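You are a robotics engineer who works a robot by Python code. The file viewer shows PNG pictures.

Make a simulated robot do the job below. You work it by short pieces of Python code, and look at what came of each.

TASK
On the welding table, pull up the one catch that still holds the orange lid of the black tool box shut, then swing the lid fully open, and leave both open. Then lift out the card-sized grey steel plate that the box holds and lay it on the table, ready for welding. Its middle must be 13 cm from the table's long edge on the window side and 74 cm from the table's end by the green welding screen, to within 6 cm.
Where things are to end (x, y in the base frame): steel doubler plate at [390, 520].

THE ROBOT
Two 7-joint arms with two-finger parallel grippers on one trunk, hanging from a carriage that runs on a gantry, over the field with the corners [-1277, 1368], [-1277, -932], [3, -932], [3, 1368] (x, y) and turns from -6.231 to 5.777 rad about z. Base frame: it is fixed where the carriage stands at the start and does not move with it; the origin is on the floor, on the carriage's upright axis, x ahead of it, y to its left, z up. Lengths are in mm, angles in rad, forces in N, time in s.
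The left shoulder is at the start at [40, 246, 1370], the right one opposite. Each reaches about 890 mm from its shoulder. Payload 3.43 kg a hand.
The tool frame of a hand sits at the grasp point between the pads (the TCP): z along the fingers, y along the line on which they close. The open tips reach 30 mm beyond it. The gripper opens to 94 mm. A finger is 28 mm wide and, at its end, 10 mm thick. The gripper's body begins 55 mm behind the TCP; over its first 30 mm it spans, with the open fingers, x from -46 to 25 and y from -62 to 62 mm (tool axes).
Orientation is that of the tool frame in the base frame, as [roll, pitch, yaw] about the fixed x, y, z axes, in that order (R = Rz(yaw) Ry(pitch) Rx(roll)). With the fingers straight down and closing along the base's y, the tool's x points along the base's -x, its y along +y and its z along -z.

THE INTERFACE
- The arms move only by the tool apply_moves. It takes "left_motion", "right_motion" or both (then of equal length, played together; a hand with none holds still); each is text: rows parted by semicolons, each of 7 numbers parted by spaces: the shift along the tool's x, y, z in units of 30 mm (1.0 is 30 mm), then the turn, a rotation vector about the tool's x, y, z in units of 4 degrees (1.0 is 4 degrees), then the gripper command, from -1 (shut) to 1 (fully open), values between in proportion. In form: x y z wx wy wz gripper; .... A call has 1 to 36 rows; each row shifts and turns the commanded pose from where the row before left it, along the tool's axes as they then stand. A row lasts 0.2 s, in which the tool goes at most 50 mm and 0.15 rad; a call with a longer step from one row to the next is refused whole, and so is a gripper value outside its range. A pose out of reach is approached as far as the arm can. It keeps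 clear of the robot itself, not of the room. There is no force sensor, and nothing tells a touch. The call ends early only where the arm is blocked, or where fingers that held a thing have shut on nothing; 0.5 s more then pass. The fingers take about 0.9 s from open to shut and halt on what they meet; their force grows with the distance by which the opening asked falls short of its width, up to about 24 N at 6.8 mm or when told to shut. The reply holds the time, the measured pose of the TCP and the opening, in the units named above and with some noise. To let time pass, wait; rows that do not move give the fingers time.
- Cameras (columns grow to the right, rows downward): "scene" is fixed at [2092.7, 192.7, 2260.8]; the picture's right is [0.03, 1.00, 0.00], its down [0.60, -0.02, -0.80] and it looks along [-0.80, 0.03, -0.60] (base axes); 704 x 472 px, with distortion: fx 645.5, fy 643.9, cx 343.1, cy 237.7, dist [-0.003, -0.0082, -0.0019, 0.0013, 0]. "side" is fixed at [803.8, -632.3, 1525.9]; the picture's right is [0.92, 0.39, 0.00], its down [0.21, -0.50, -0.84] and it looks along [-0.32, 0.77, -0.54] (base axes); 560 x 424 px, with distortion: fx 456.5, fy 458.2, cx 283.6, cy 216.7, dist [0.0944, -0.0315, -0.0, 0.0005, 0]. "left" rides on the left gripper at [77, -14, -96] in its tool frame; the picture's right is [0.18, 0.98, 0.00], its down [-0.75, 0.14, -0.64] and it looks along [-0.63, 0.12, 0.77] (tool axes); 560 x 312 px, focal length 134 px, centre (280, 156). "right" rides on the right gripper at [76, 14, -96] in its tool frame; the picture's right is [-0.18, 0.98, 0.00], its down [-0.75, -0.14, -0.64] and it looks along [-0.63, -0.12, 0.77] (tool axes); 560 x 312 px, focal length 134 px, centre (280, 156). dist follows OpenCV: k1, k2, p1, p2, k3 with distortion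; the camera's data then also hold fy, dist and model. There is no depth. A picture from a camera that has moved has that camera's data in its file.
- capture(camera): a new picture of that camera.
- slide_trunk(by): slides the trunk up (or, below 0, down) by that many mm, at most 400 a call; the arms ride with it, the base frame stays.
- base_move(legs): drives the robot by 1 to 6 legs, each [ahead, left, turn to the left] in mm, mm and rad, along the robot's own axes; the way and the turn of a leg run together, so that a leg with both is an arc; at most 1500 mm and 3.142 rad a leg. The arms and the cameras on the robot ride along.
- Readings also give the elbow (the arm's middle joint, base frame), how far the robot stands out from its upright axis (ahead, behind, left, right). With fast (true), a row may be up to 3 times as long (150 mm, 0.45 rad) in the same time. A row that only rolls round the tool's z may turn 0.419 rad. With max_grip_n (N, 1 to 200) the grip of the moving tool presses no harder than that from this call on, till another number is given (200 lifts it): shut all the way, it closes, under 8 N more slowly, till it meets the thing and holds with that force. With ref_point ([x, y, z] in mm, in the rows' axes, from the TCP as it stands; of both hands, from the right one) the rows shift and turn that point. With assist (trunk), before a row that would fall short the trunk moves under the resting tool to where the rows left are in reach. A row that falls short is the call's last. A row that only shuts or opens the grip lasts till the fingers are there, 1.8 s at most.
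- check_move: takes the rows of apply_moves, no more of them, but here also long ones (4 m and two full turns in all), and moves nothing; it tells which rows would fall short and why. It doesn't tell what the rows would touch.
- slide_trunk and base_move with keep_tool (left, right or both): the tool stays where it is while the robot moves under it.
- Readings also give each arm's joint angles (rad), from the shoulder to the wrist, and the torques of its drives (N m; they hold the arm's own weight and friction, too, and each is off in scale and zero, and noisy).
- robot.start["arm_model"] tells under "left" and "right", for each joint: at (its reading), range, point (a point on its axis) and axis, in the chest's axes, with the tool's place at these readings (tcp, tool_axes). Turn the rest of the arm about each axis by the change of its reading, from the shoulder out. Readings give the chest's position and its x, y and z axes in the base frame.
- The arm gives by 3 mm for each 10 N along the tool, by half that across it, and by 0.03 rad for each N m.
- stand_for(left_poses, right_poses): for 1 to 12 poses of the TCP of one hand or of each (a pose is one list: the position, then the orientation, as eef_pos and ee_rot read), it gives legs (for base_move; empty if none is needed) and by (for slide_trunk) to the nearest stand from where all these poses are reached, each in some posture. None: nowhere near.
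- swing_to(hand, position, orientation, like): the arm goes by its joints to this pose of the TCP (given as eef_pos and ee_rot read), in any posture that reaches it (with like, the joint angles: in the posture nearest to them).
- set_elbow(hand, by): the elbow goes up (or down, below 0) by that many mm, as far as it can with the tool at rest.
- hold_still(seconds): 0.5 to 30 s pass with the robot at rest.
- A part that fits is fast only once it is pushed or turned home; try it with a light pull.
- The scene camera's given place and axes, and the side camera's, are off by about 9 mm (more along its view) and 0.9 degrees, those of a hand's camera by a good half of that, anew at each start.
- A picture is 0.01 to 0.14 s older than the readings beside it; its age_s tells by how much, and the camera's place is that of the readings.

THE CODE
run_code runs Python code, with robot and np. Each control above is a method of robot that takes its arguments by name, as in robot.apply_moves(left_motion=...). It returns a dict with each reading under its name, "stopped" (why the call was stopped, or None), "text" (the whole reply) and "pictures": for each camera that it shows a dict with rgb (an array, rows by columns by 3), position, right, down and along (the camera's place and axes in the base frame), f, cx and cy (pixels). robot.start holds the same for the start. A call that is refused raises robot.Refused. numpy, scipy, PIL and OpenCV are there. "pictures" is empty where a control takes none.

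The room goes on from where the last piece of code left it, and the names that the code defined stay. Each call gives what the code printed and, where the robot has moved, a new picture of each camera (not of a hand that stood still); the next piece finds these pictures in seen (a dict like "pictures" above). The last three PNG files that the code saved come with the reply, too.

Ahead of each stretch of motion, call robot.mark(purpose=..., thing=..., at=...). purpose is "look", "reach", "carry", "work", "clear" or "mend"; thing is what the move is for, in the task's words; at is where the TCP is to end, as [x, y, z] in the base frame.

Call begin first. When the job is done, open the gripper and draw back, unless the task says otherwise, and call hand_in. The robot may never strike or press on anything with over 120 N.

Request:
begin()

```text
The code runs in /workdir/runs/start0.
time: 0.0
left_eef_pos: [511.8, 188.1, 1300.2]
left_ee_rot: [3.141, 0.001, -3.14]
left_opening: 94.0
left_joint angles: [2.278, 0.482, -2.035, 1.604, -1.461, 0.609, 2.58]
left_joint torques: [22.56, -1.87, 5.84, -0.3, -0.25, -0.1, -0.13]
left_elbow: [285.0, 376.6, 1562.7]
right_eef_pos: [518.3, -238.4, 1330.5]
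right_ee_rot: [3.141, -0.001, 3.141]
right_opening: 93.9
right_joint angles: [2.396, 0.506, -2.183, 1.548, -1.459, 0.7, 2.428]
right_joint torques: [19.89, -1.59, 7.63, -4.3, 0.32, 0.11, -0.17]
right_elbow: [266.2, -385.2, 1584.4]
trunk travel left (down, up): [-523.0, 258.0]
robot x, y, heading: [-0.9, 2.9, -0.001]
stands out: [573.0, 94.0, 459.0, 472.0]
chest position: [0.5, 0.3, 1369.5]
chest axes: [[1.0, 0.0, 0.0], [0.0, 1.0, 0.0], [0.0, 0.0, 1.0]]
at 0 s; pictures: scene, right, left, side
```

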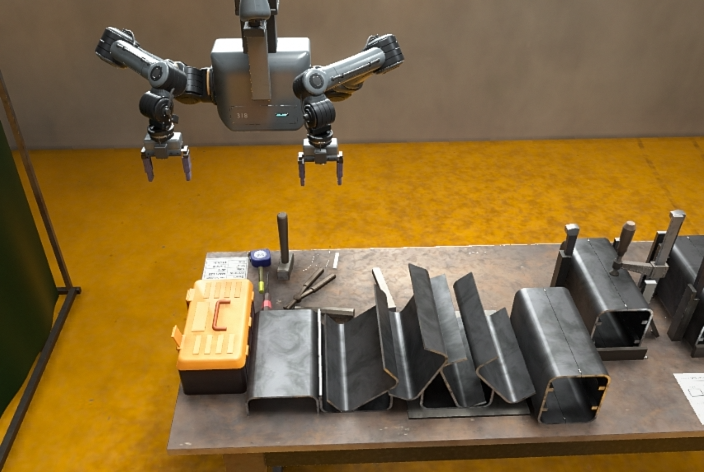

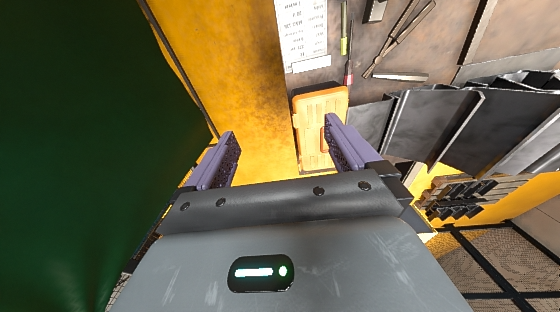

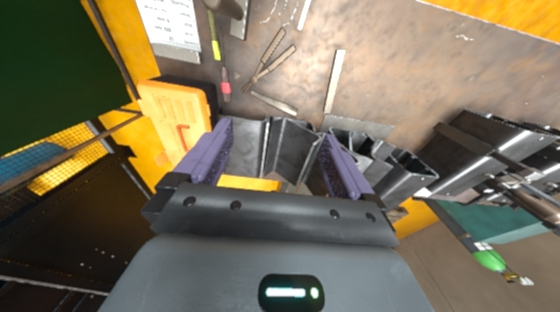

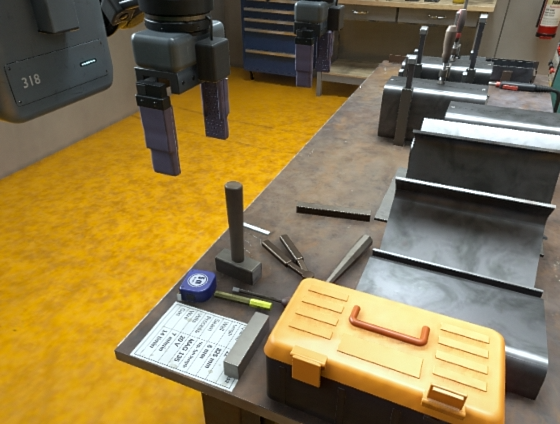

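```python
import numpy as np, cv2
from PIL import Image
S=robot.start
print(S.keys())
for k,p in S['pictures'].items():
    print(k,{a:(b if a!='rgb' else b.shape) for a,b in p.items()})
print(S['arm_model'])
def crop(p,x0,y0,x1,y1,s,name):
    im=Image.fromarray(p['rgb']).crop((x0,y0,x1,y1)).resize((int((x1-x0)*s),int((y1-y0)*s)),Image.BICUBIC); im.save(name)
P=S['pictures']
crop(P['side'],250,260,530,424,4,'a.png')
crop(P['scene'],150,240,300,420,6,'b.png')
crop(P['right'],260,60,380,190,7,'c.png')
```

```text
dict_keys(['stopped', 'text', 'time', 'left_eef_pos', 'left_ee_rot', 'left_opening', 'left_joint angles', 'left_joint torques', 'left_elbow', 'right_eef_pos', 'right_ee_rot', 'right_opening', 'right_joint angles', 'right_joint torques', 'right_elbow', 'trunk travel left (down, up)', 'robot x, y, heading', 'stands out', 'chest position', 'chest axes', 'pictures', 'arm_model'])
scene {'position': array([2092.7,  192.7, 2260.8]), 'right': array([0.0344, 0.9994, 0.    ]), 'down': array([ 0.6038, -0.0208, -0.7969]), 'along': array([-0.7964,  0.0274, -0.6041]), 'f': 645.5, 'cx': 343.1, 'cy': 237.7, 'fy': 643.9, 'dist': array([-0.003 , -0.0082, -0.0019,  0.0013,  0.    ]), 'model': 'radial', 'age_s': 0.112, 'rgb': (472, 704, 3)}
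right {'position': array([ 442.7, -223.4, 1427. ]), 'right': array([ 1.850e-01,  9.828e-01, -5.000e-04]), 'down': array([ 0.7534, -0.1415,  0.6422]), 'along': array([ 0.631 , -0.1192, -0.7665]), 'f': 134.4, 'cx': 280.0, 'cy': 156.0, 'age_s': 0.034, 'rgb': (312, 560, 3)}
left {'position': array([ 435.3,  173.5, 1398.4]), 'right': array([-0.1841,  0.9829, -0.0011]), 'down': array([0.754 , 0.1419, 0.6414]), 'along': array([ 0.6305,  0.1173, -0.7672]), 'f': 134.4, 'cx': 280.0, 'cy': 156.0, 'age_s': 0.028, 'rgb': (312, 560, 3)}
side {'position': array([ 803.8, -632.3, 1525.9]), 'right': array([0.9219, 0.3874, 0.    ]), 'down': array([ 0.2111, -0.5023, -0.8385]), 'along': array([-0.3248,  0.773 , -0.5449]), 'f': 456.5, 'cx': 283.6, 'cy': 216.7, 'fy': 458.2, 'dist': array([ 0.0944, -0.0315, -0.    ,  0.0005,  0.    ]), 'model': 'radial', 'age_s': 0.072, 'rgb': (424, 560, 3)}
{'left': {'at': [2.27731, 0.48189, -2.03505, 1.60413, -1.45997, 0.60964, 2.5796], 'range': [[-1.15192, 2.96706], [-0.40143, 2.56563], [-2.56563, 2.56563], [0.03491, 2.51327], [-1.46608, 1.46608], [-2.00713, 2.00713], [-3.00197, 3.00197]], 'point': [[40.0, 173.2, 0.0], [40.0, 246.2, 0.0], [108.5, 293.3, 58.5], [287.3, 378.4, 192.7], [474.1, 163.6, 184.9], [511.9, 187.5, 120.8], [511.9, 187.4, 65.8]], 'axis': [[0.0, -1.0, 0.0], [-0.6492, 0.0, 0.7606], [-0.674, -0.4635, -0.5752], [0.4226, 0.3968, -0.8149], [-0.6938, -0.4369, -0.5725], [-0.5328, 0.8462, 0.0], [0.0, 0.0001, 1.0]], 'slides': [False, False, False, False, False, False, False], 'tcp': [511.9, 187.4, -69.2], 'tool_axes': [[-1.0, 0.0, 0.0], [0.0, 1.0, -0.0001], [0.0, -0.0001, -1.0]]}, 'right': {'at': [2.39546, 0.50562, -2.18411, 1.54776, -1.45997, 0.70058, 2.42793], 'range': [[-1.15192, 2.96706], [-0.40143, 2.56563], [-2.56563, 2.56563], [0.03491, 2.51327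], [-1.46608, 1.46608], [-2.00713, 2.00713], [-3.00197, 3.00197]], 'point': [[40.0, -173.2, 0.0], [40.0, -246.2, 0.0], [100.4, -295.4, 65.3], [262.8, -387.9, 214.6], [480.4, -204.3, 210.7], [518.5, -237.3, 150.9], [518.5, -237.3, 95.9]], 'axis': [[0.0, -1.0, 0.0], [0.7344, 0.0, -0.6788], [0.5938, -0.4844, 0.6425], [-0.4113, 0.5036, 0.7598], [0.5777, -0.5008, 0.6446], [0.6552, 0.7554, -0.0004], [-0.0003, -0.0003, -1.0]], 'slides': [False, False, False, False, False, False, False], 'tcp': [518.4, -237.4, -39.1], 'tool_axes': [[-1.0, 0.0008, 0.0003], [0.0008, 1.0, -0.0003], [-0.0003, -0.0003, -1.0]]}}
at 0 s; pictures: a.png, b.png, c.png
```

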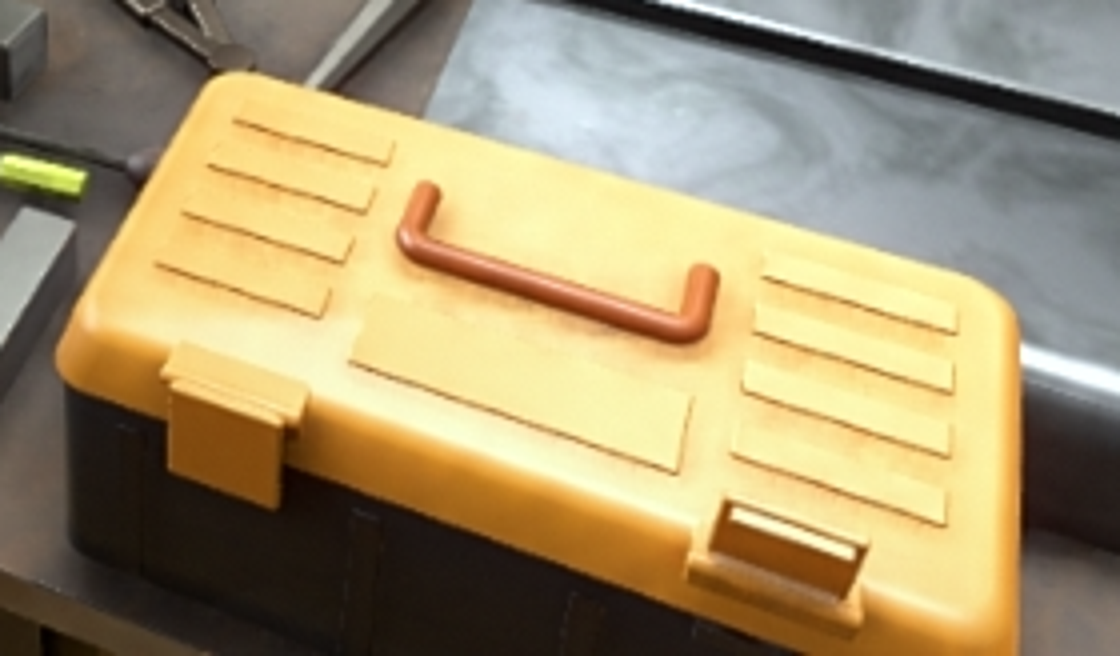

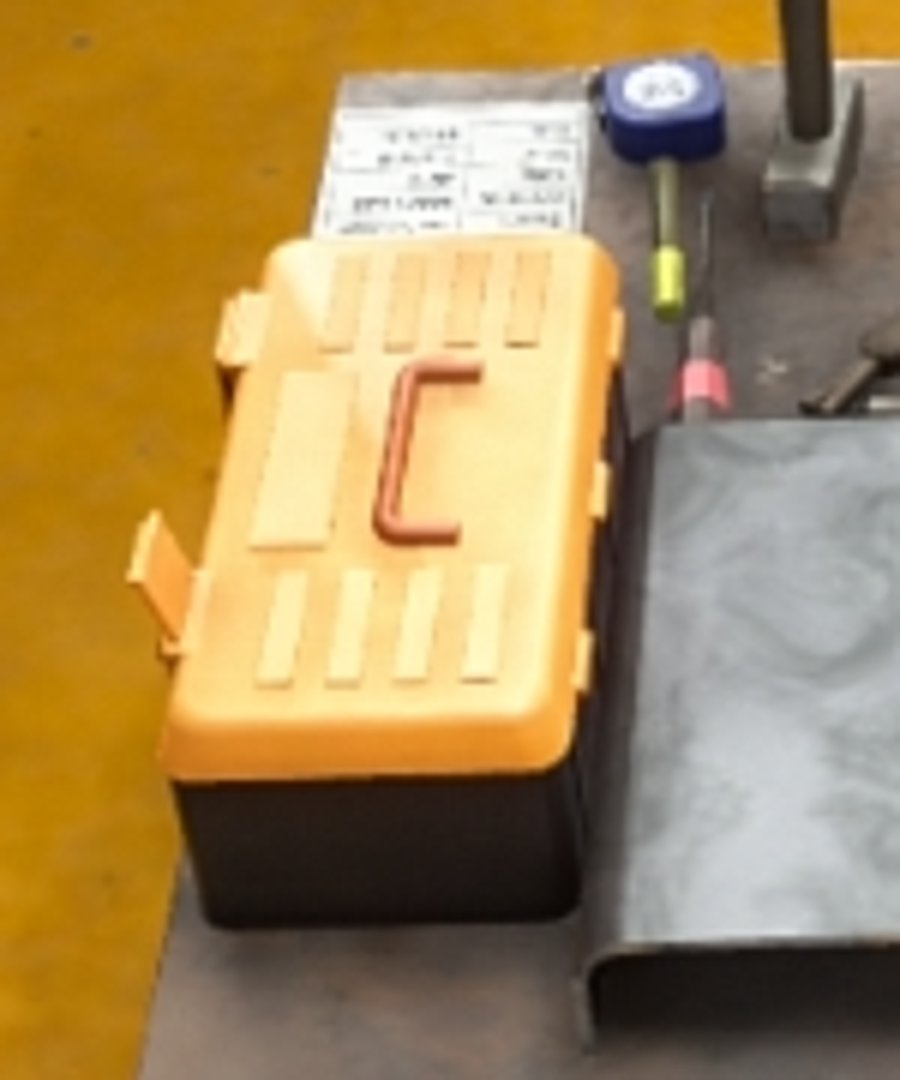

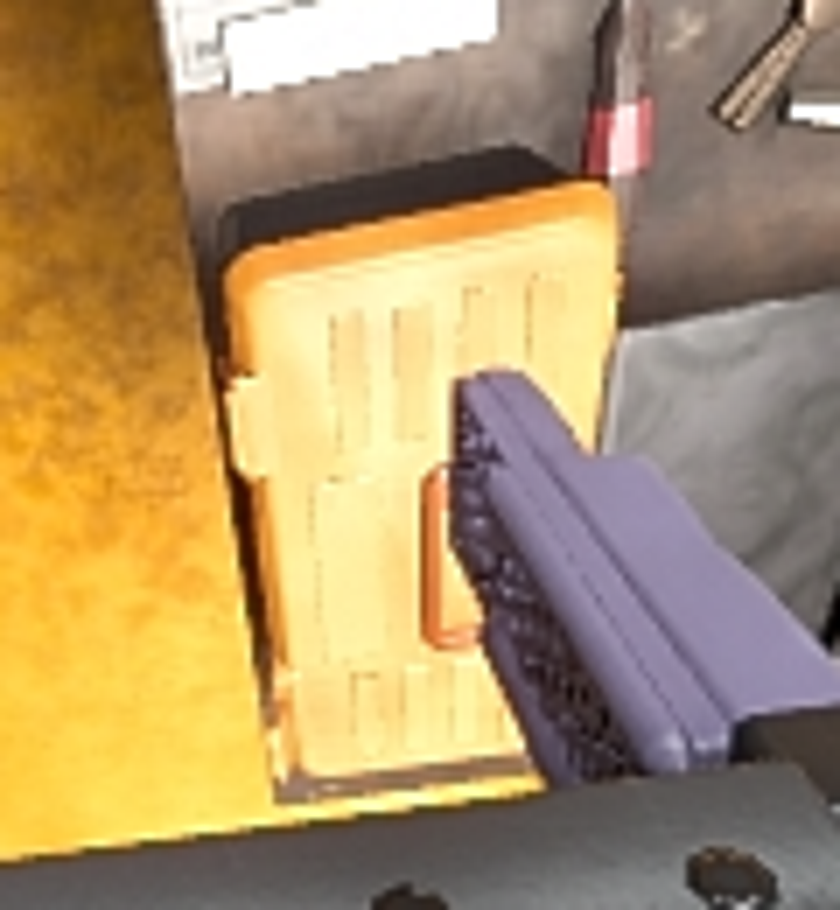

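```python
def K(p): return np.array([[p['f'],0,p['cx']],[0,p.get('fy',p['f']),p['cy']],[0,0,1.]])
def Rm(p): return np.array([p['right'],p['down'],p['along']])
def ray(p,uv):
    d=p.get('dist',np.zeros(5))
    n=cv2.undistortPoints(np.array([[uv]],float),K(p),np.array(d,float))[0,0]
    v=Rm(p).T@np.array([n[0],n[1],1.]); return np.array(p['position'],float),v/np.linalg.norm(v)
def proj(p,X):
    X=np.atleast_2d(np.array(X,float)); c=(X-p['position'])@Rm(p).T
    uv,_=cv2.projectPoints(c,np.zeros(3),np.zeros(3),K(p),np.array(p.get('dist',np.zeros(5)),float)); return uv[:,0]
def tri(*obs):
    A=np.zeros((3,3));b=np.zeros(3)
    rs=[ray(p,uv) for p,uv in obs]
    for o,v in rs:
        M=np.eye(3)-np.outer(v,v);A+=M;b+=M@o
    X=np.linalg.solve(A,b)
    return X.round(1),[round(float(np.linalg.norm(np.cross(X-o,v))),1) for o,v in rs]
def onz(p,uv,z):
    o,v=ray(p,uv); return (o+v*(z-o[2])/v[2]).round(1)
def avg(cam,n=8):
    ps=[robot.capture(camera=cam)['pictures'][cam] for i in range(n)]
    p=dict(ps[-1]); p['rgb']=np.mean([q['rgb'].astype(float) for q in ps],0).round().astype(np.uint8)
    for k in ['position','right','down','along']: p[k]=np.mean([q[k] for q in ps],0)
    return p
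A0={c:avg(c) for c in ['scene','side','left','right']}
def gridcrop(p,x0,y0,x1,y1,s,name,pts=None,step=10,gamma=1):
    a=(255*(p['rgb']/255.)**gamma).astype(np.uint8)
    im=np.array(Image.fromarray(a).crop((x0,y0,x1,y1)).resize((int((x1-x0)*s),int((y1-y0)*s)),Image.BICUBIC))
    for x in range((x0//step+1)*step,x1,step):
        X=int((x-x0+.5)*s); cv2.line(im,(X,0),(X,8),(0,255,255),1); cv2.putText(im,str(x),(X-12,20),0,0.38,(0,255,255),1)
    for y in range((y0//step+1)*step,y1,step):
        Y=int((y-y0+.5)*s); cv2.line(im,(0,Y),(8,Y),(0,255,255),1); cv2.putText(im,str(y),(10,Y+4),0,0.38,(0,255,255),1)
    if pts is not None:
        for u,v in proj(p,pts):
            cv2.circle(im,(int((u-x0+.5)*s),int((v-y0+.5)*s)),3,(0,255,0),-1)
    Image.fromarray(im).save(name)
gridcrop(A0['side'],250,310,350,424,9,'a.png',gamma=.7)
gridcrop(A0['side'],400,350,510,424,9,'b.png')
gridcrop(A0['scene'],160,270,270,400,8,'c.png')
print(robot.capture(camera='side')['time'])
```

```text
Traceback (most recent call last):
  File "code2", line 40, in <module>
    print(robot.capture(camera='side')['time'])
          ~~~~~~~~~~~~~~~~~~~~~~~~~~~~^^^^^^^^
KeyError: 'time'
at 0 s; pictures: a.png, b.png, c.png
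```

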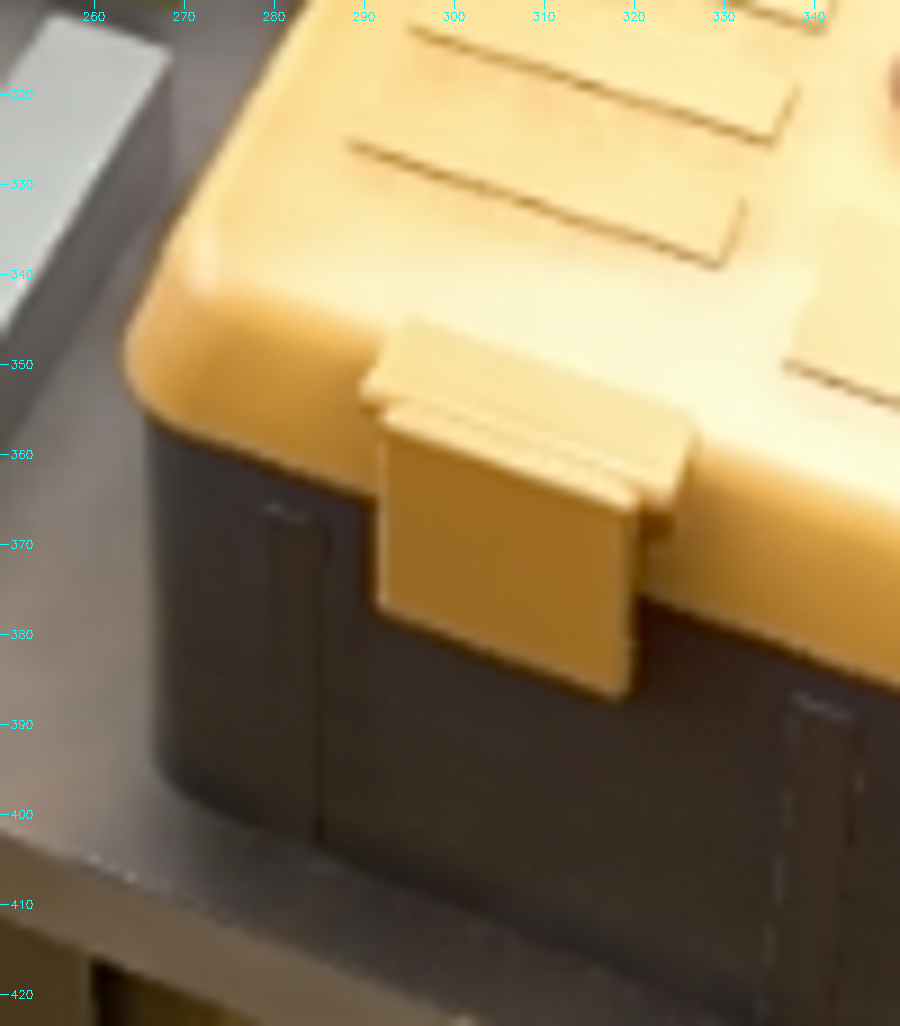

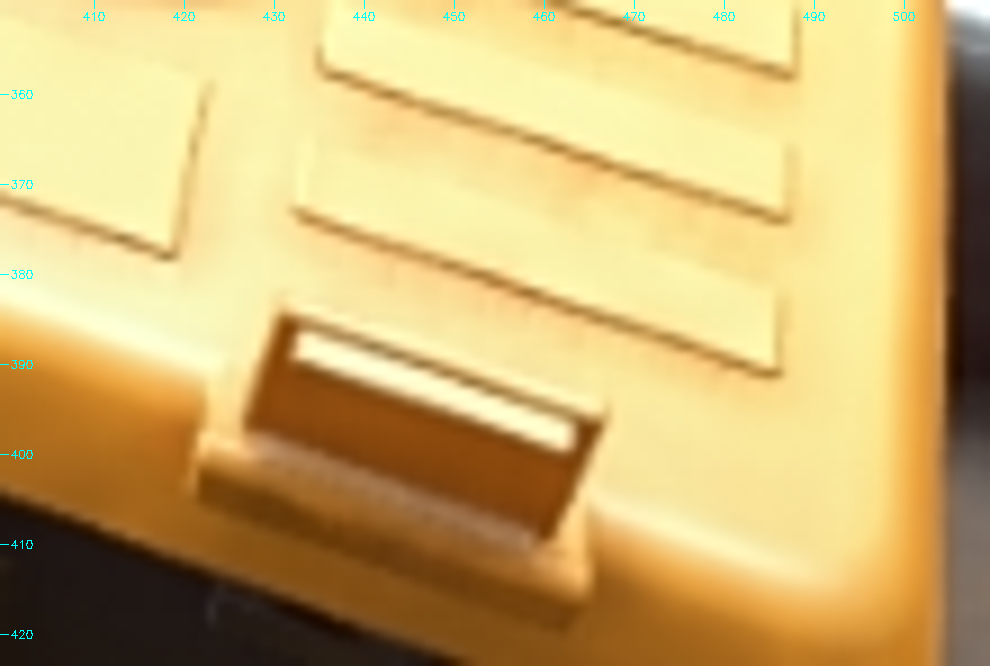

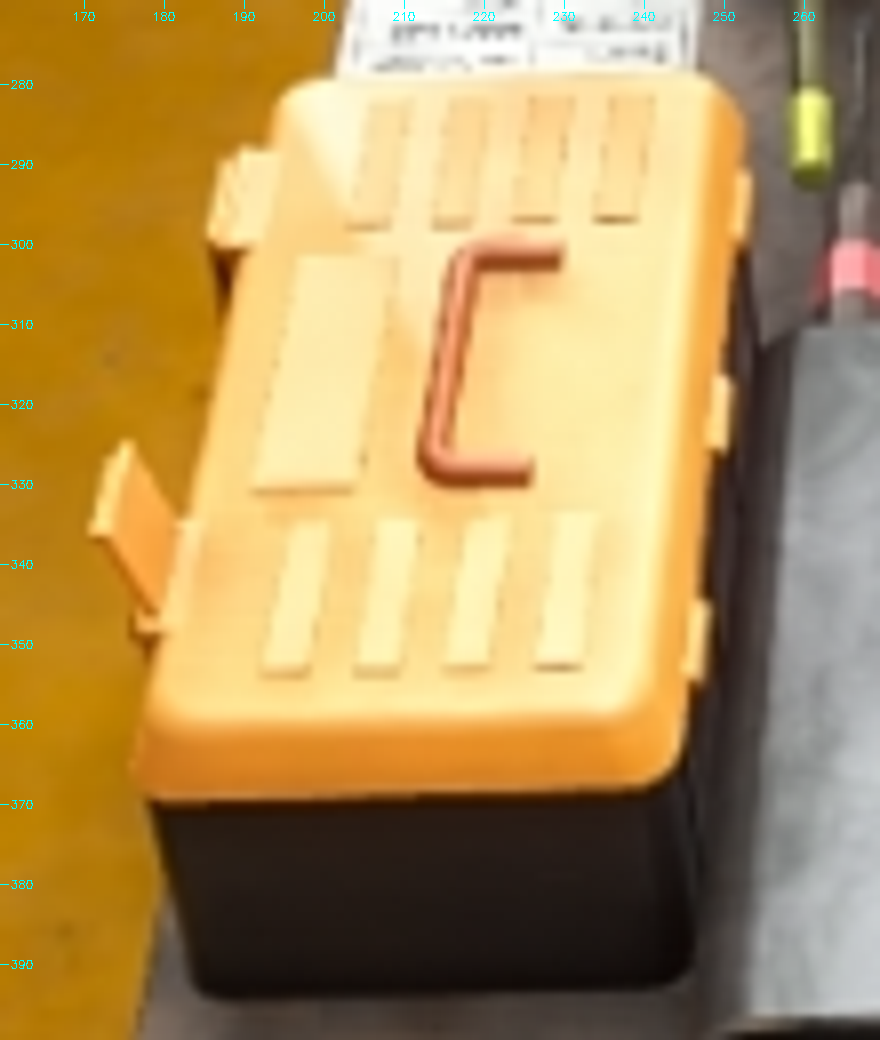

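```python
gridcrop(A0['side'],120,0,360,190,5,'a.png',gamma=.7)
gridcrop(A0['scene'],130,130,360,200,5,'b.png',gamma=.8)
gridcrop(A0['side'],100,170,400,410,4,'c.png',step=20)
```

```text
at 0 s; pictures: a.png, b.png, c.png
```

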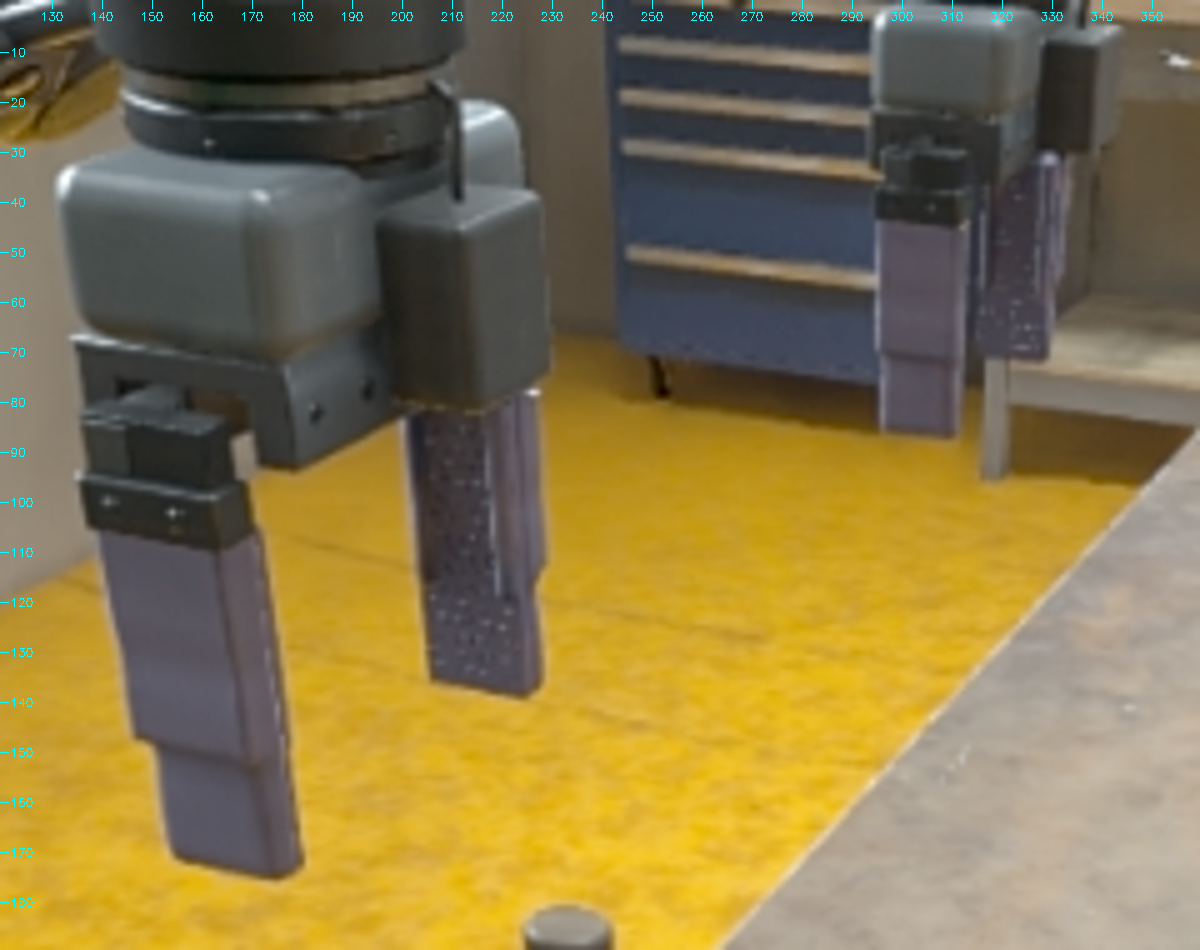

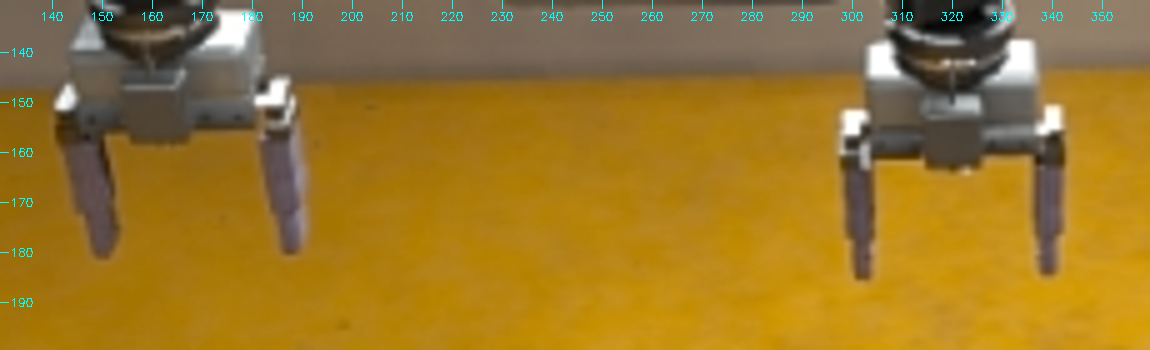

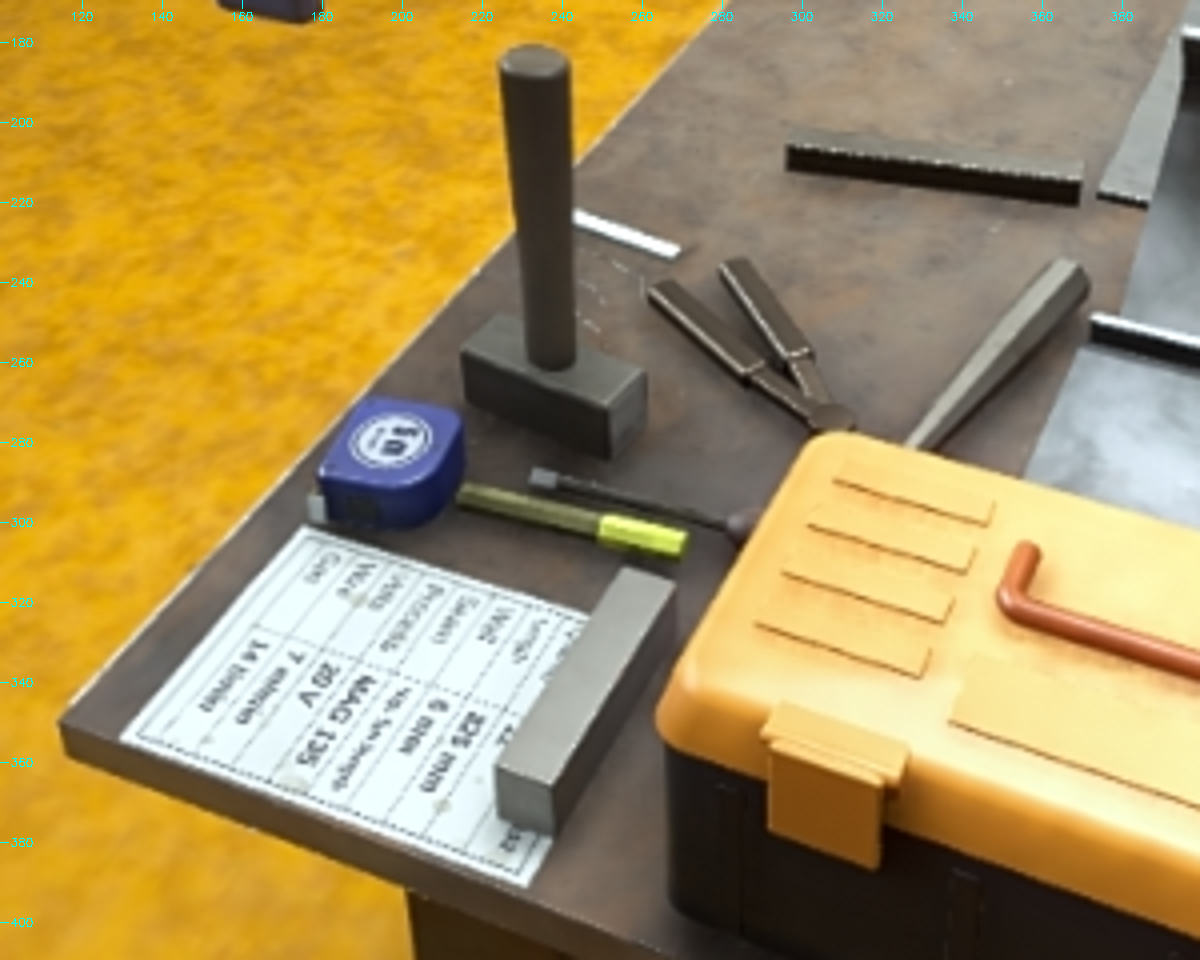

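```python
gridcrop(A0['right'],265,0,445,180,6,'d.png',gamma=1.5)
gridcrop(A0['left'],120,0,360,190,5,'e.png',gamma=1.3)
gridcrop(A0['scene'],160,200,420,460,4,'f.png',step=20)
```

```text
at 0 s; pictures: d.png, e.png, f.png
```

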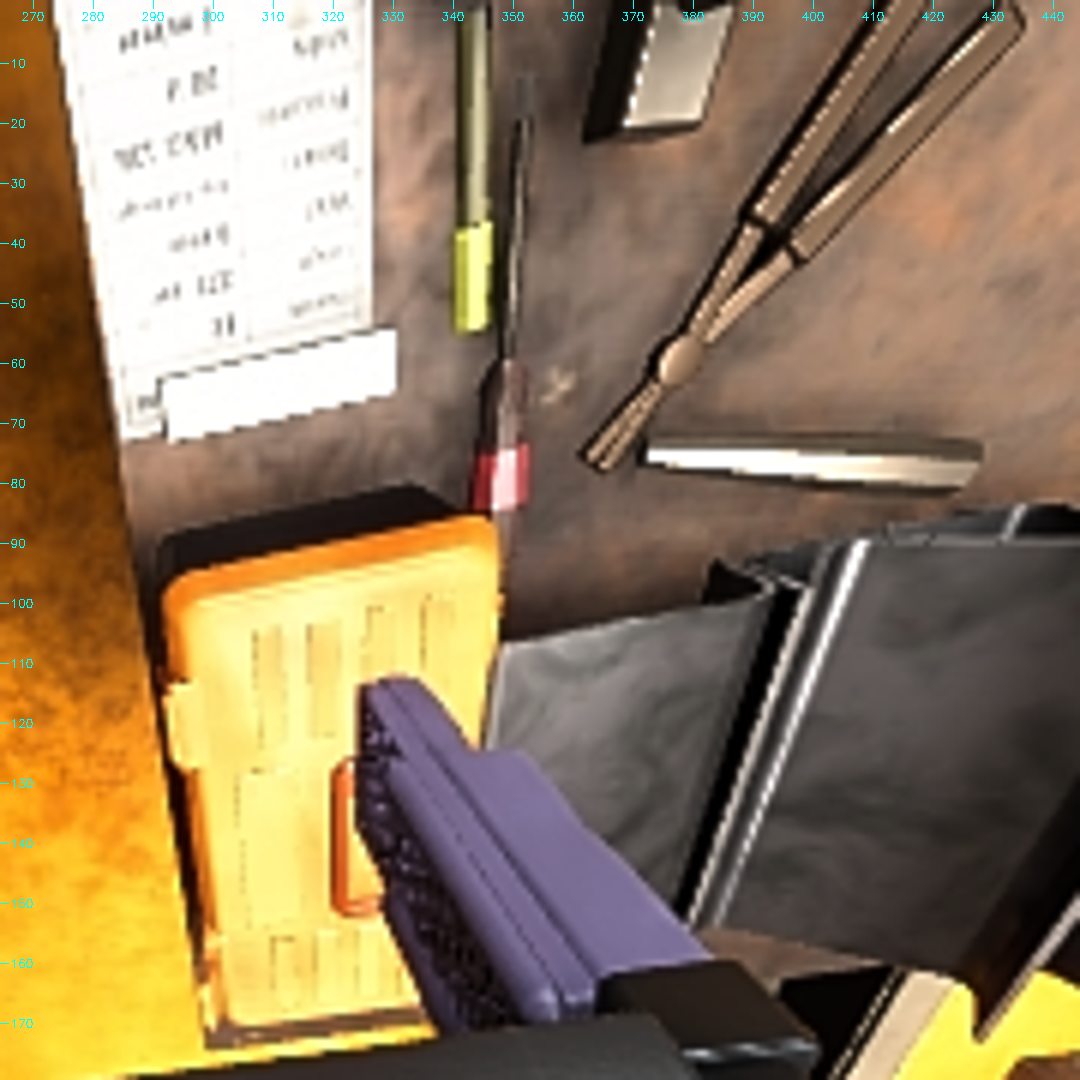

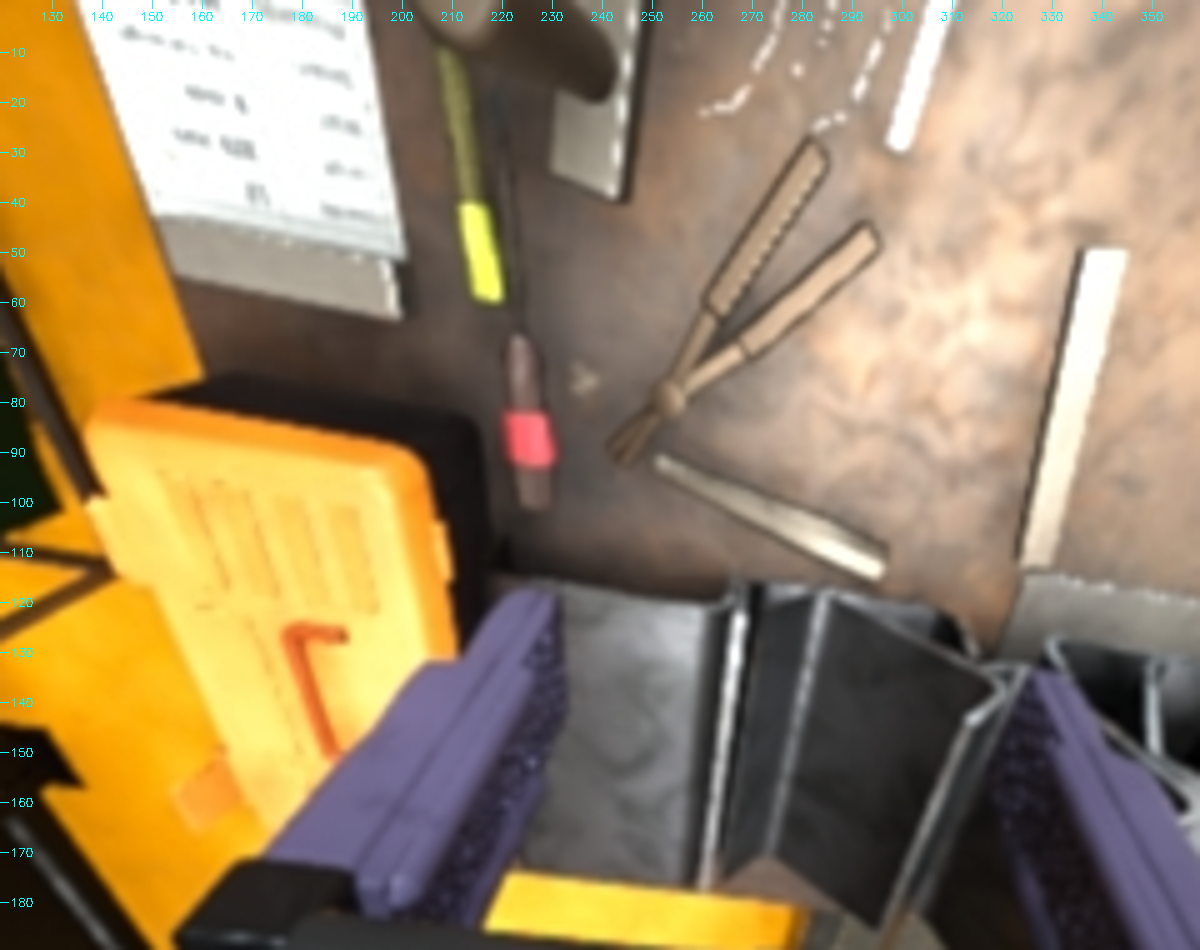

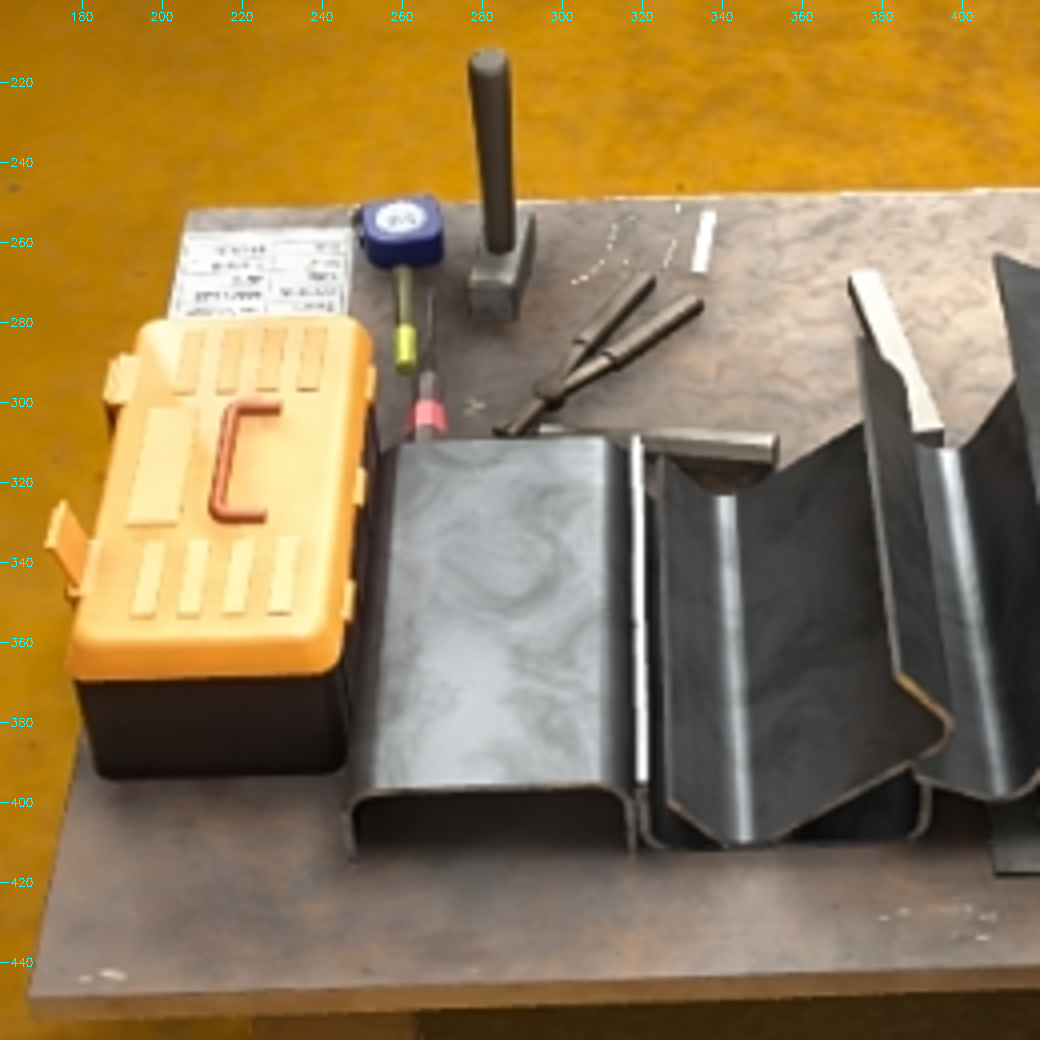

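```python
from scipy.optimize import least_squares
from scipy.spatial.transform import Rotation as Rot
np.set_printoptions(suppress=True,precision=3,linewidth=150)
known=[('side',(164.8,173.2),(518.5,-294.8,1300.5)),('side',(215.2,137.3),(518.5,-190.8,1300.5)),('side',(303.2,86.5),(512,131,1270.2)),('side',(322,71.2),(512,235,1270.2)),
('scene',(150.1,181.1),(529.3,-289.8,1300.5)),('scene',(187.7,180.3),(529.3,-185.8,1300.5)),('scene',(302.1,185.3),(523,136,1270.2)),('scene',(339.1,184.5),(523,240,1270.2))]
L={'corner':{'side':(114.5,350),'scene':(206.5,252)},
'hammer':{'side':(233.3,185),'scene':(281.8,214.8)},
'tape':{'side':(197.3,279.8),'scene':(259.8,253.3)},
'pliers':{'side':(307,273.3),'scene':(296.8,297),'right':(377.8,59.5),'left':(253.5,78.9)},
'marker':{'side':(260.3,303.3),'scene':(260.8,286.3),'right':(343.3,45.8),'left':(215.7,49.9)},
'chalk':{'side':(268.8,232.5),'scene':(334.5,267.3),'left':(299.1,29.7)},
'h1':{'side':(352,320.3),'scene':(217.6,301.4),'right':(321.7,127.5),'left':(178.1,125.9)},
'h2':{'side':(422.5,341.5),'scene':(213.5,327.6),'right':(322,150.8)},
'lab1':{'side':(336.7,350.1),'scene':(196.6,301.4)},
'lab2':{'side':(418.9,378.1),'scene':(191,330.5)},
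'r1':{'side':(288.2,325.6),'scene':(205.6,282),'right':(307,104)},
'r2':{'side':(329.7,339.1),'scene':(202.9,297.9)},
'r3':{'side':(432.1,372.8),'scene':(195.1,334.8)},
'r4':{'side':(485.9,391.2),'scene':(192,353.5)},
'oc1':{'side':(430.9,384.3),'scene':(175.4,324.5)},
'oc2':{'side':(466.7,395.9),'scene':(172.6,335.4)},
'bar':{'side':(268.5,315.3),'right':(330.5,64.5),'left':(199.5,63)},
}
cams=['scene','side','left','right'];names=list(L)
def adj(p,d):
    q=dict(p);R=Rot.from_rotvec(d[3:]).as_matrix()
    q['position']=p['position']+d[:3]
    for k in['right','down','along']:q[k]=R@p[k]
    return q
X0=np.array([tri(*[(A0[c],uv) for c,uv in L[n].items()])[0] for n in names])
def linedist(p,uv,a,b):
    o,v=ray(p,uv);d=np.array(b,float)-a;n=np.cross(v,d);n/=np.linalg.norm(n);return (np.array(a)-o)@n
def res(x,usetab=True):
    C={c:adj(A0[c],x[6*i:6*i+6]) for i,c in enumerate(cams)};X=dict(zip(names,x[24:].reshape(-1,3)));r=[]
    for i,c in enumerate(cams):
        k=1 if i<2 else .55
        r+=list(x[6*i:6*i+3]/(7*k))+list(x[6*i+3:6*i+6]/(.011*k))
    for c,uv,Y in known:r+=list((proj(C[c],Y)[0]-uv)/(1.0 if c=='side' else .6))
    for n in names:
        for c,uv in L[n].items():r+=list((proj(C[c],X[n])[0]-uv)/.6)
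    zs=[X[n][2] for n in['r1','r2','r3','r4']];r+=list((zs-np.mean(zs))/.5)
    zt=X['corner'][2]
    r+=[(X['chalk'][2]-zt-5)/2]
    if usetab:
        r+=[(X['corner'][0]-260)/3,(X['corner'][1]+220)/3]
        r+=[linedist(C['scene'],(166.5,448.3),(0,-220,zt),(1,-220,zt))/3,linedist(C['scene'],(419.5,246.5),(260,0,zt),(260,1,zt))/3,linedist(C['side'],(279.5,169.5),(260,0,zt),(260,1,zt))/3]
    return np.array(r)
for ut in(False,True):
    s=least_squares(res,np.r_[np.zeros(24),X0.ravel()],args=(ut,),x_scale=np.r_[np.tile([5,5,5,.01,.01,.01],4),np.ones(X0.size)*5])
    print(ut,s.cost*2,len(s.fun)-len(s.x));print(s.x[:24].reshape(4,6))
    for n,X in zip(names,s.x[24:].reshape(-1,3)):print(n,X.round(1))
D={c:s.x[6*i:6*i+6] for i,c in enumerate(cams)}
C0={c:adj(A0[c],D[c]) for c in cams}
```

```text
False 22.19917714434112 58
[[-1.673  2.174  0.577 -0.002  0.003 -0.004]
 [-4.074 -8.169  1.022 -0.    -0.005  0.004]
 [-0.637  1.065 -1.555  0.004 -0.    -0.004]
 [-0.183 -0.411  3.228  0.004  0.002 -0.   ]]
corner [ 285.5 -222.6  850.3]
hammer [ 394.2   60.4 1078.2]
tape [344.  -28.7 883.9]
pliers [545.  101.8 864.3]
marker [486.1 -18.5 860. ]
chalk [393.7 226.1 855. ]
h1 [ 698.5 -117.8  992. ]
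h2 [ 806.1 -116.8  992.2]
lab1 [ 692.6 -180.6  987.8]
lab2 [ 811.  -179.8  986.8]
r1 [ 607.5 -164.5  987.3]
r2 [ 676.6 -164.4  987.3]
r3 [ 826.7 -164.5  987.3]
r4 [ 895.8 -164.3  987.2]
oc1 [ 825.4 -214.9 1024.3]
oc2 [ 867.6 -215.  1025.7]
bar [526.5 -64.5 884.8]
True 55.60718707271152 63
[[ 6.119 -6.147 -1.575  0.003  0.007 -0.006]
 [ 1.38  -7.901  1.695 -0.006  0.007  0.008]
 [-5.26   2.947 -0.377  0.006  0.006 -0.002]
 [-3.846 -0.795  3.628  0.003  0.007  0.002]]
corner [ 269.1 -219.6  839.8]
hammer [ 388.7   62.1 1076. ]
tape [334.4 -26.5 878.4]
pliers [538.1 104.  858.3]
marker [478.9 -17.3 854.6]
chalk [384.  230.2 847. ]
h1 [ 694.9 -117.2  987.2]
h2 [ 803.3 -116.5  987.1]
lab1 [ 689.3 -180.3  983.2]
lab2 [ 808.5 -180.   981.9]
r1 [ 603.1 -163.9  982.6]
r2 [ 673.  -163.9  982.5]
r3 [ 824.2 -164.7  982.6]
r4 [ 893.5 -164.8  982.4]
oc1 [ 823.6 -215.2 1020. ]
oc2 [ 865.9 -215.4 1021.3]
bar [520.  -63.9 879.9]
at 0 s; pictures: none, as the robot has not moved
```

```python
s=least_squares(res,np.r_[np.zeros(24),X0.ravel()],args=(False,),x_scale=np.r_[np.tile([5,5,5,.01,.01,.01],4),np.ones(X0.size)*5])
D={c:s.x[6*i:6*i+6] for i,c in enumerate(cams)}
C0={c:adj(A0[c],D[c]) for c in cams}
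sc,sd=C0['scene'],C0['side']
def onax(p,uv,ax,val):
    o,v=ray(p,uv); return (o+v*(val-o[ax])/v[ax]).round(1)
print('table',[onz(sc,uv,850) for uv in[(206.5,252),(166.5,448.3),(419.5,246.5),(419.5,440),(560,243.5)]],[onz(sd,uv,850) for uv in [(114.5,350),(279.5,169.5),(385,61),(301,423)]])
print('mount closed top',[onz(sd,uv,985) for uv in[(294.7,344.6),(326.7,357),(289.6,352.3),(324,365)]],[onz(sc,uv,985) for uv in[(190,288),(194,288.5),(187,300.3),(191,300.3)]])
print('mount open',tri((sd,(465,413.5)),(sc,(176.7,347.6))),tri((sd,(324,365)),(sc,(187,300.3))))
print('open catch base',tri((sd,(460.5,409.5)),(sc,(178.5,346.3))))
for y in(-205,-210,-215,-220):print(y,'catch face',[onax(sd,uv,1,y) for uv in[(292,356),(320.2,366.3),(291.3,377),(318.7,387.3)]])
for y in(-195,-200,-205):print(y,'lid lower edge',[onax(sd,uv,1,y) for uv in[(272,358.5),(290,365),(322,376.3),(349,386),(400,404),(450,423)]])
print('box bottom',[onz(sd,uv,850) for uv in[(274,399.5),(285,403.5),(330,420.5)]],[onz(sc,uv,850) for uv in[(187,394),(240,392.7),(246,388)]])
print('lid far lower edge',[onax(sc,uv,0,918) for uv in[(176,366),(182,369.3),(236,367.7),(244.5,363)]])
print('hinges',[onz(sc,uv,962) for uv in[(252,291),(251.5,299.5),(249.5,317),(249,325.5),(247,345),(246,354)]])
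print('hinge',tri((sc,(252,295)),(C0['left'],(208.3,109.5))))
print('catch top',tri((sd,(320.2,365.5)),(sc,(185.3,299.5)),(C0['right'],(293,127))),tri((sd,(292,355.5)),(sc,(187.3,289.5)),(C0['right'],(291.7,115))))
print('channel',tri((sd,(369,257)),(sc,(310,308.5))),[onax(sc,uv,0,965) for uv in[(247,413),(260,396),(310,395),(317,412)]])
```

```text
table [array([ 283.9, -222.9,  850. ]), array([1092.1, -219.6,  850. ]), array([282.7, 533. , 850. ]), array([1091.7,  425.5,  850. ]), array([ 286.5, 1037.7,  850. ])] [array([ 285.5, -222.5,  850. ]), array([276.8, 564.8, 850. ]), array([ 298.8, 1976.4,  850. ]), array([ 655.9, -223.9,  850. ])]
mount closed top [array([ 630.7, -193.6,  985. ]), array([ 682.4, -196.2,  985. ]), array([ 629.1, -210. ,  985. ]), array([ 683.3, -211.3,  985. ])] [array([ 629.6, -209.6,  985. ]), array([ 632.4, -197.3,  985. ]), array([ 683.8, -210.1,  985. ]), array([ 684.3, -198.5,  985. ])]
mount open (array([ 872.8, -208.9,  985.8]), [0.5, 0.5]) (array([ 683. , -210.5,  984.1]), [0.1, 0.1])
open catch base (array([ 867.3, -204.9,  985.1]), [0.3, 0.3])
-205 catch face [array([ 631.1, -205. ,  972.5]), array([ 676. , -205. ,  971.5]), array([ 630.6, -205. ,  924.5]), array([ 675.8, -205. ,  924. ])]
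-210 catch face [array([ 633. , -210. ,  978.8]), array([ 677.4, -210. ,  977.9]), array([ 632.5, -210. ,  931.4]), array([ 677.2, -210. ,  930.9])]
-215 catch face [array([ 635. , -215. ,  985.2]), array([ 678.8, -215. ,  984.3]), array([ 634.5, -215. ,  938.3]), array([ 678.6, -215. ,  937.8])]
-220 catch face [array([ 636.9, -220. ,  991.6]), array([ 680.2, -220. ,  990.6]), array([ 636.4, -220. ,  945.2]), array([ 680. , -220. ,  944.7])]
-195 lid lower edge [array([ 593.2, -195. ,  938. ]), array([ 624.2, -195. ,  937.7]), array([ 677., -195.,  938.]), array([ 719.4, -195. ,  938.1]), array([ 794.3, -195. ,  939.4]), array([ 861.9, -195. ,  938.3])]
-200 lid lower edge [array([ 595.5, -200. ,  944.6]), array([ 626.1, -200. ,  944.3]), array([ 678.4, -200. ,  944.6]), array([ 720.3, -200. ,  944.8]), array([ 794.4, -200. ,  946. ]), array([ 861.2, -200. ,  944.9])]
-205 lid lower edge [array([ 597.8, -205. ,  951.2]), array([ 628.1, -205. ,  950.9]), array([ 679.7, -205. ,  951.3]), array([ 721.2, -205. ,  951.4]), array([ 794.4, -205. ,  952.6]), array([ 860.5, -205. ,  951.5])]
box bottom [array([ 599.6, -203.1,  850. ]), array([ 619.4, -202.6,  850. ]), array([ 696.9, -201.6,  850. ])] [array([ 918.7, -194.2,  850. ]), array([919.6, -48.6, 850. ]), array([903.7, -33.3, 850. ])]
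lid far lower edge [array([ 918. , -206.4,  963.9]), array([ 918. , -192.6,  950.3]), array([918. , -49.4, 950.5]), array([918. , -25.1, 967.9])]
hinges [array([624.4, -27.5, 962. ]), array([662.4, -26.2, 962. ]), array([736.9, -26.3, 962. ]), array([771.5, -25.1, 962. ]), array([847.2, -24.7, 962. ]), array([880.4, -24.7, 962. ])]
hinge (array([640.3, -26.2, 959.9]), [0.3, 0.3])
catch top (array([ 679.8, -216.8,  986.2]), [1.5, 1.7, 2.2]) (array([ 635.2, -216.5,  985.5]), [1.6, 1.0, 1.3])
channel (array([666.5, 145.5, 920.7]), [1.8, 1.8]) [array([965. , -28.6, 818.9]), array([965. ,  12.5, 888.8]), array([965. , 145.8, 886.6]), array([965. , 162.5, 813.8])]
at 0 s; pictures: none, as the robot has not moved
```

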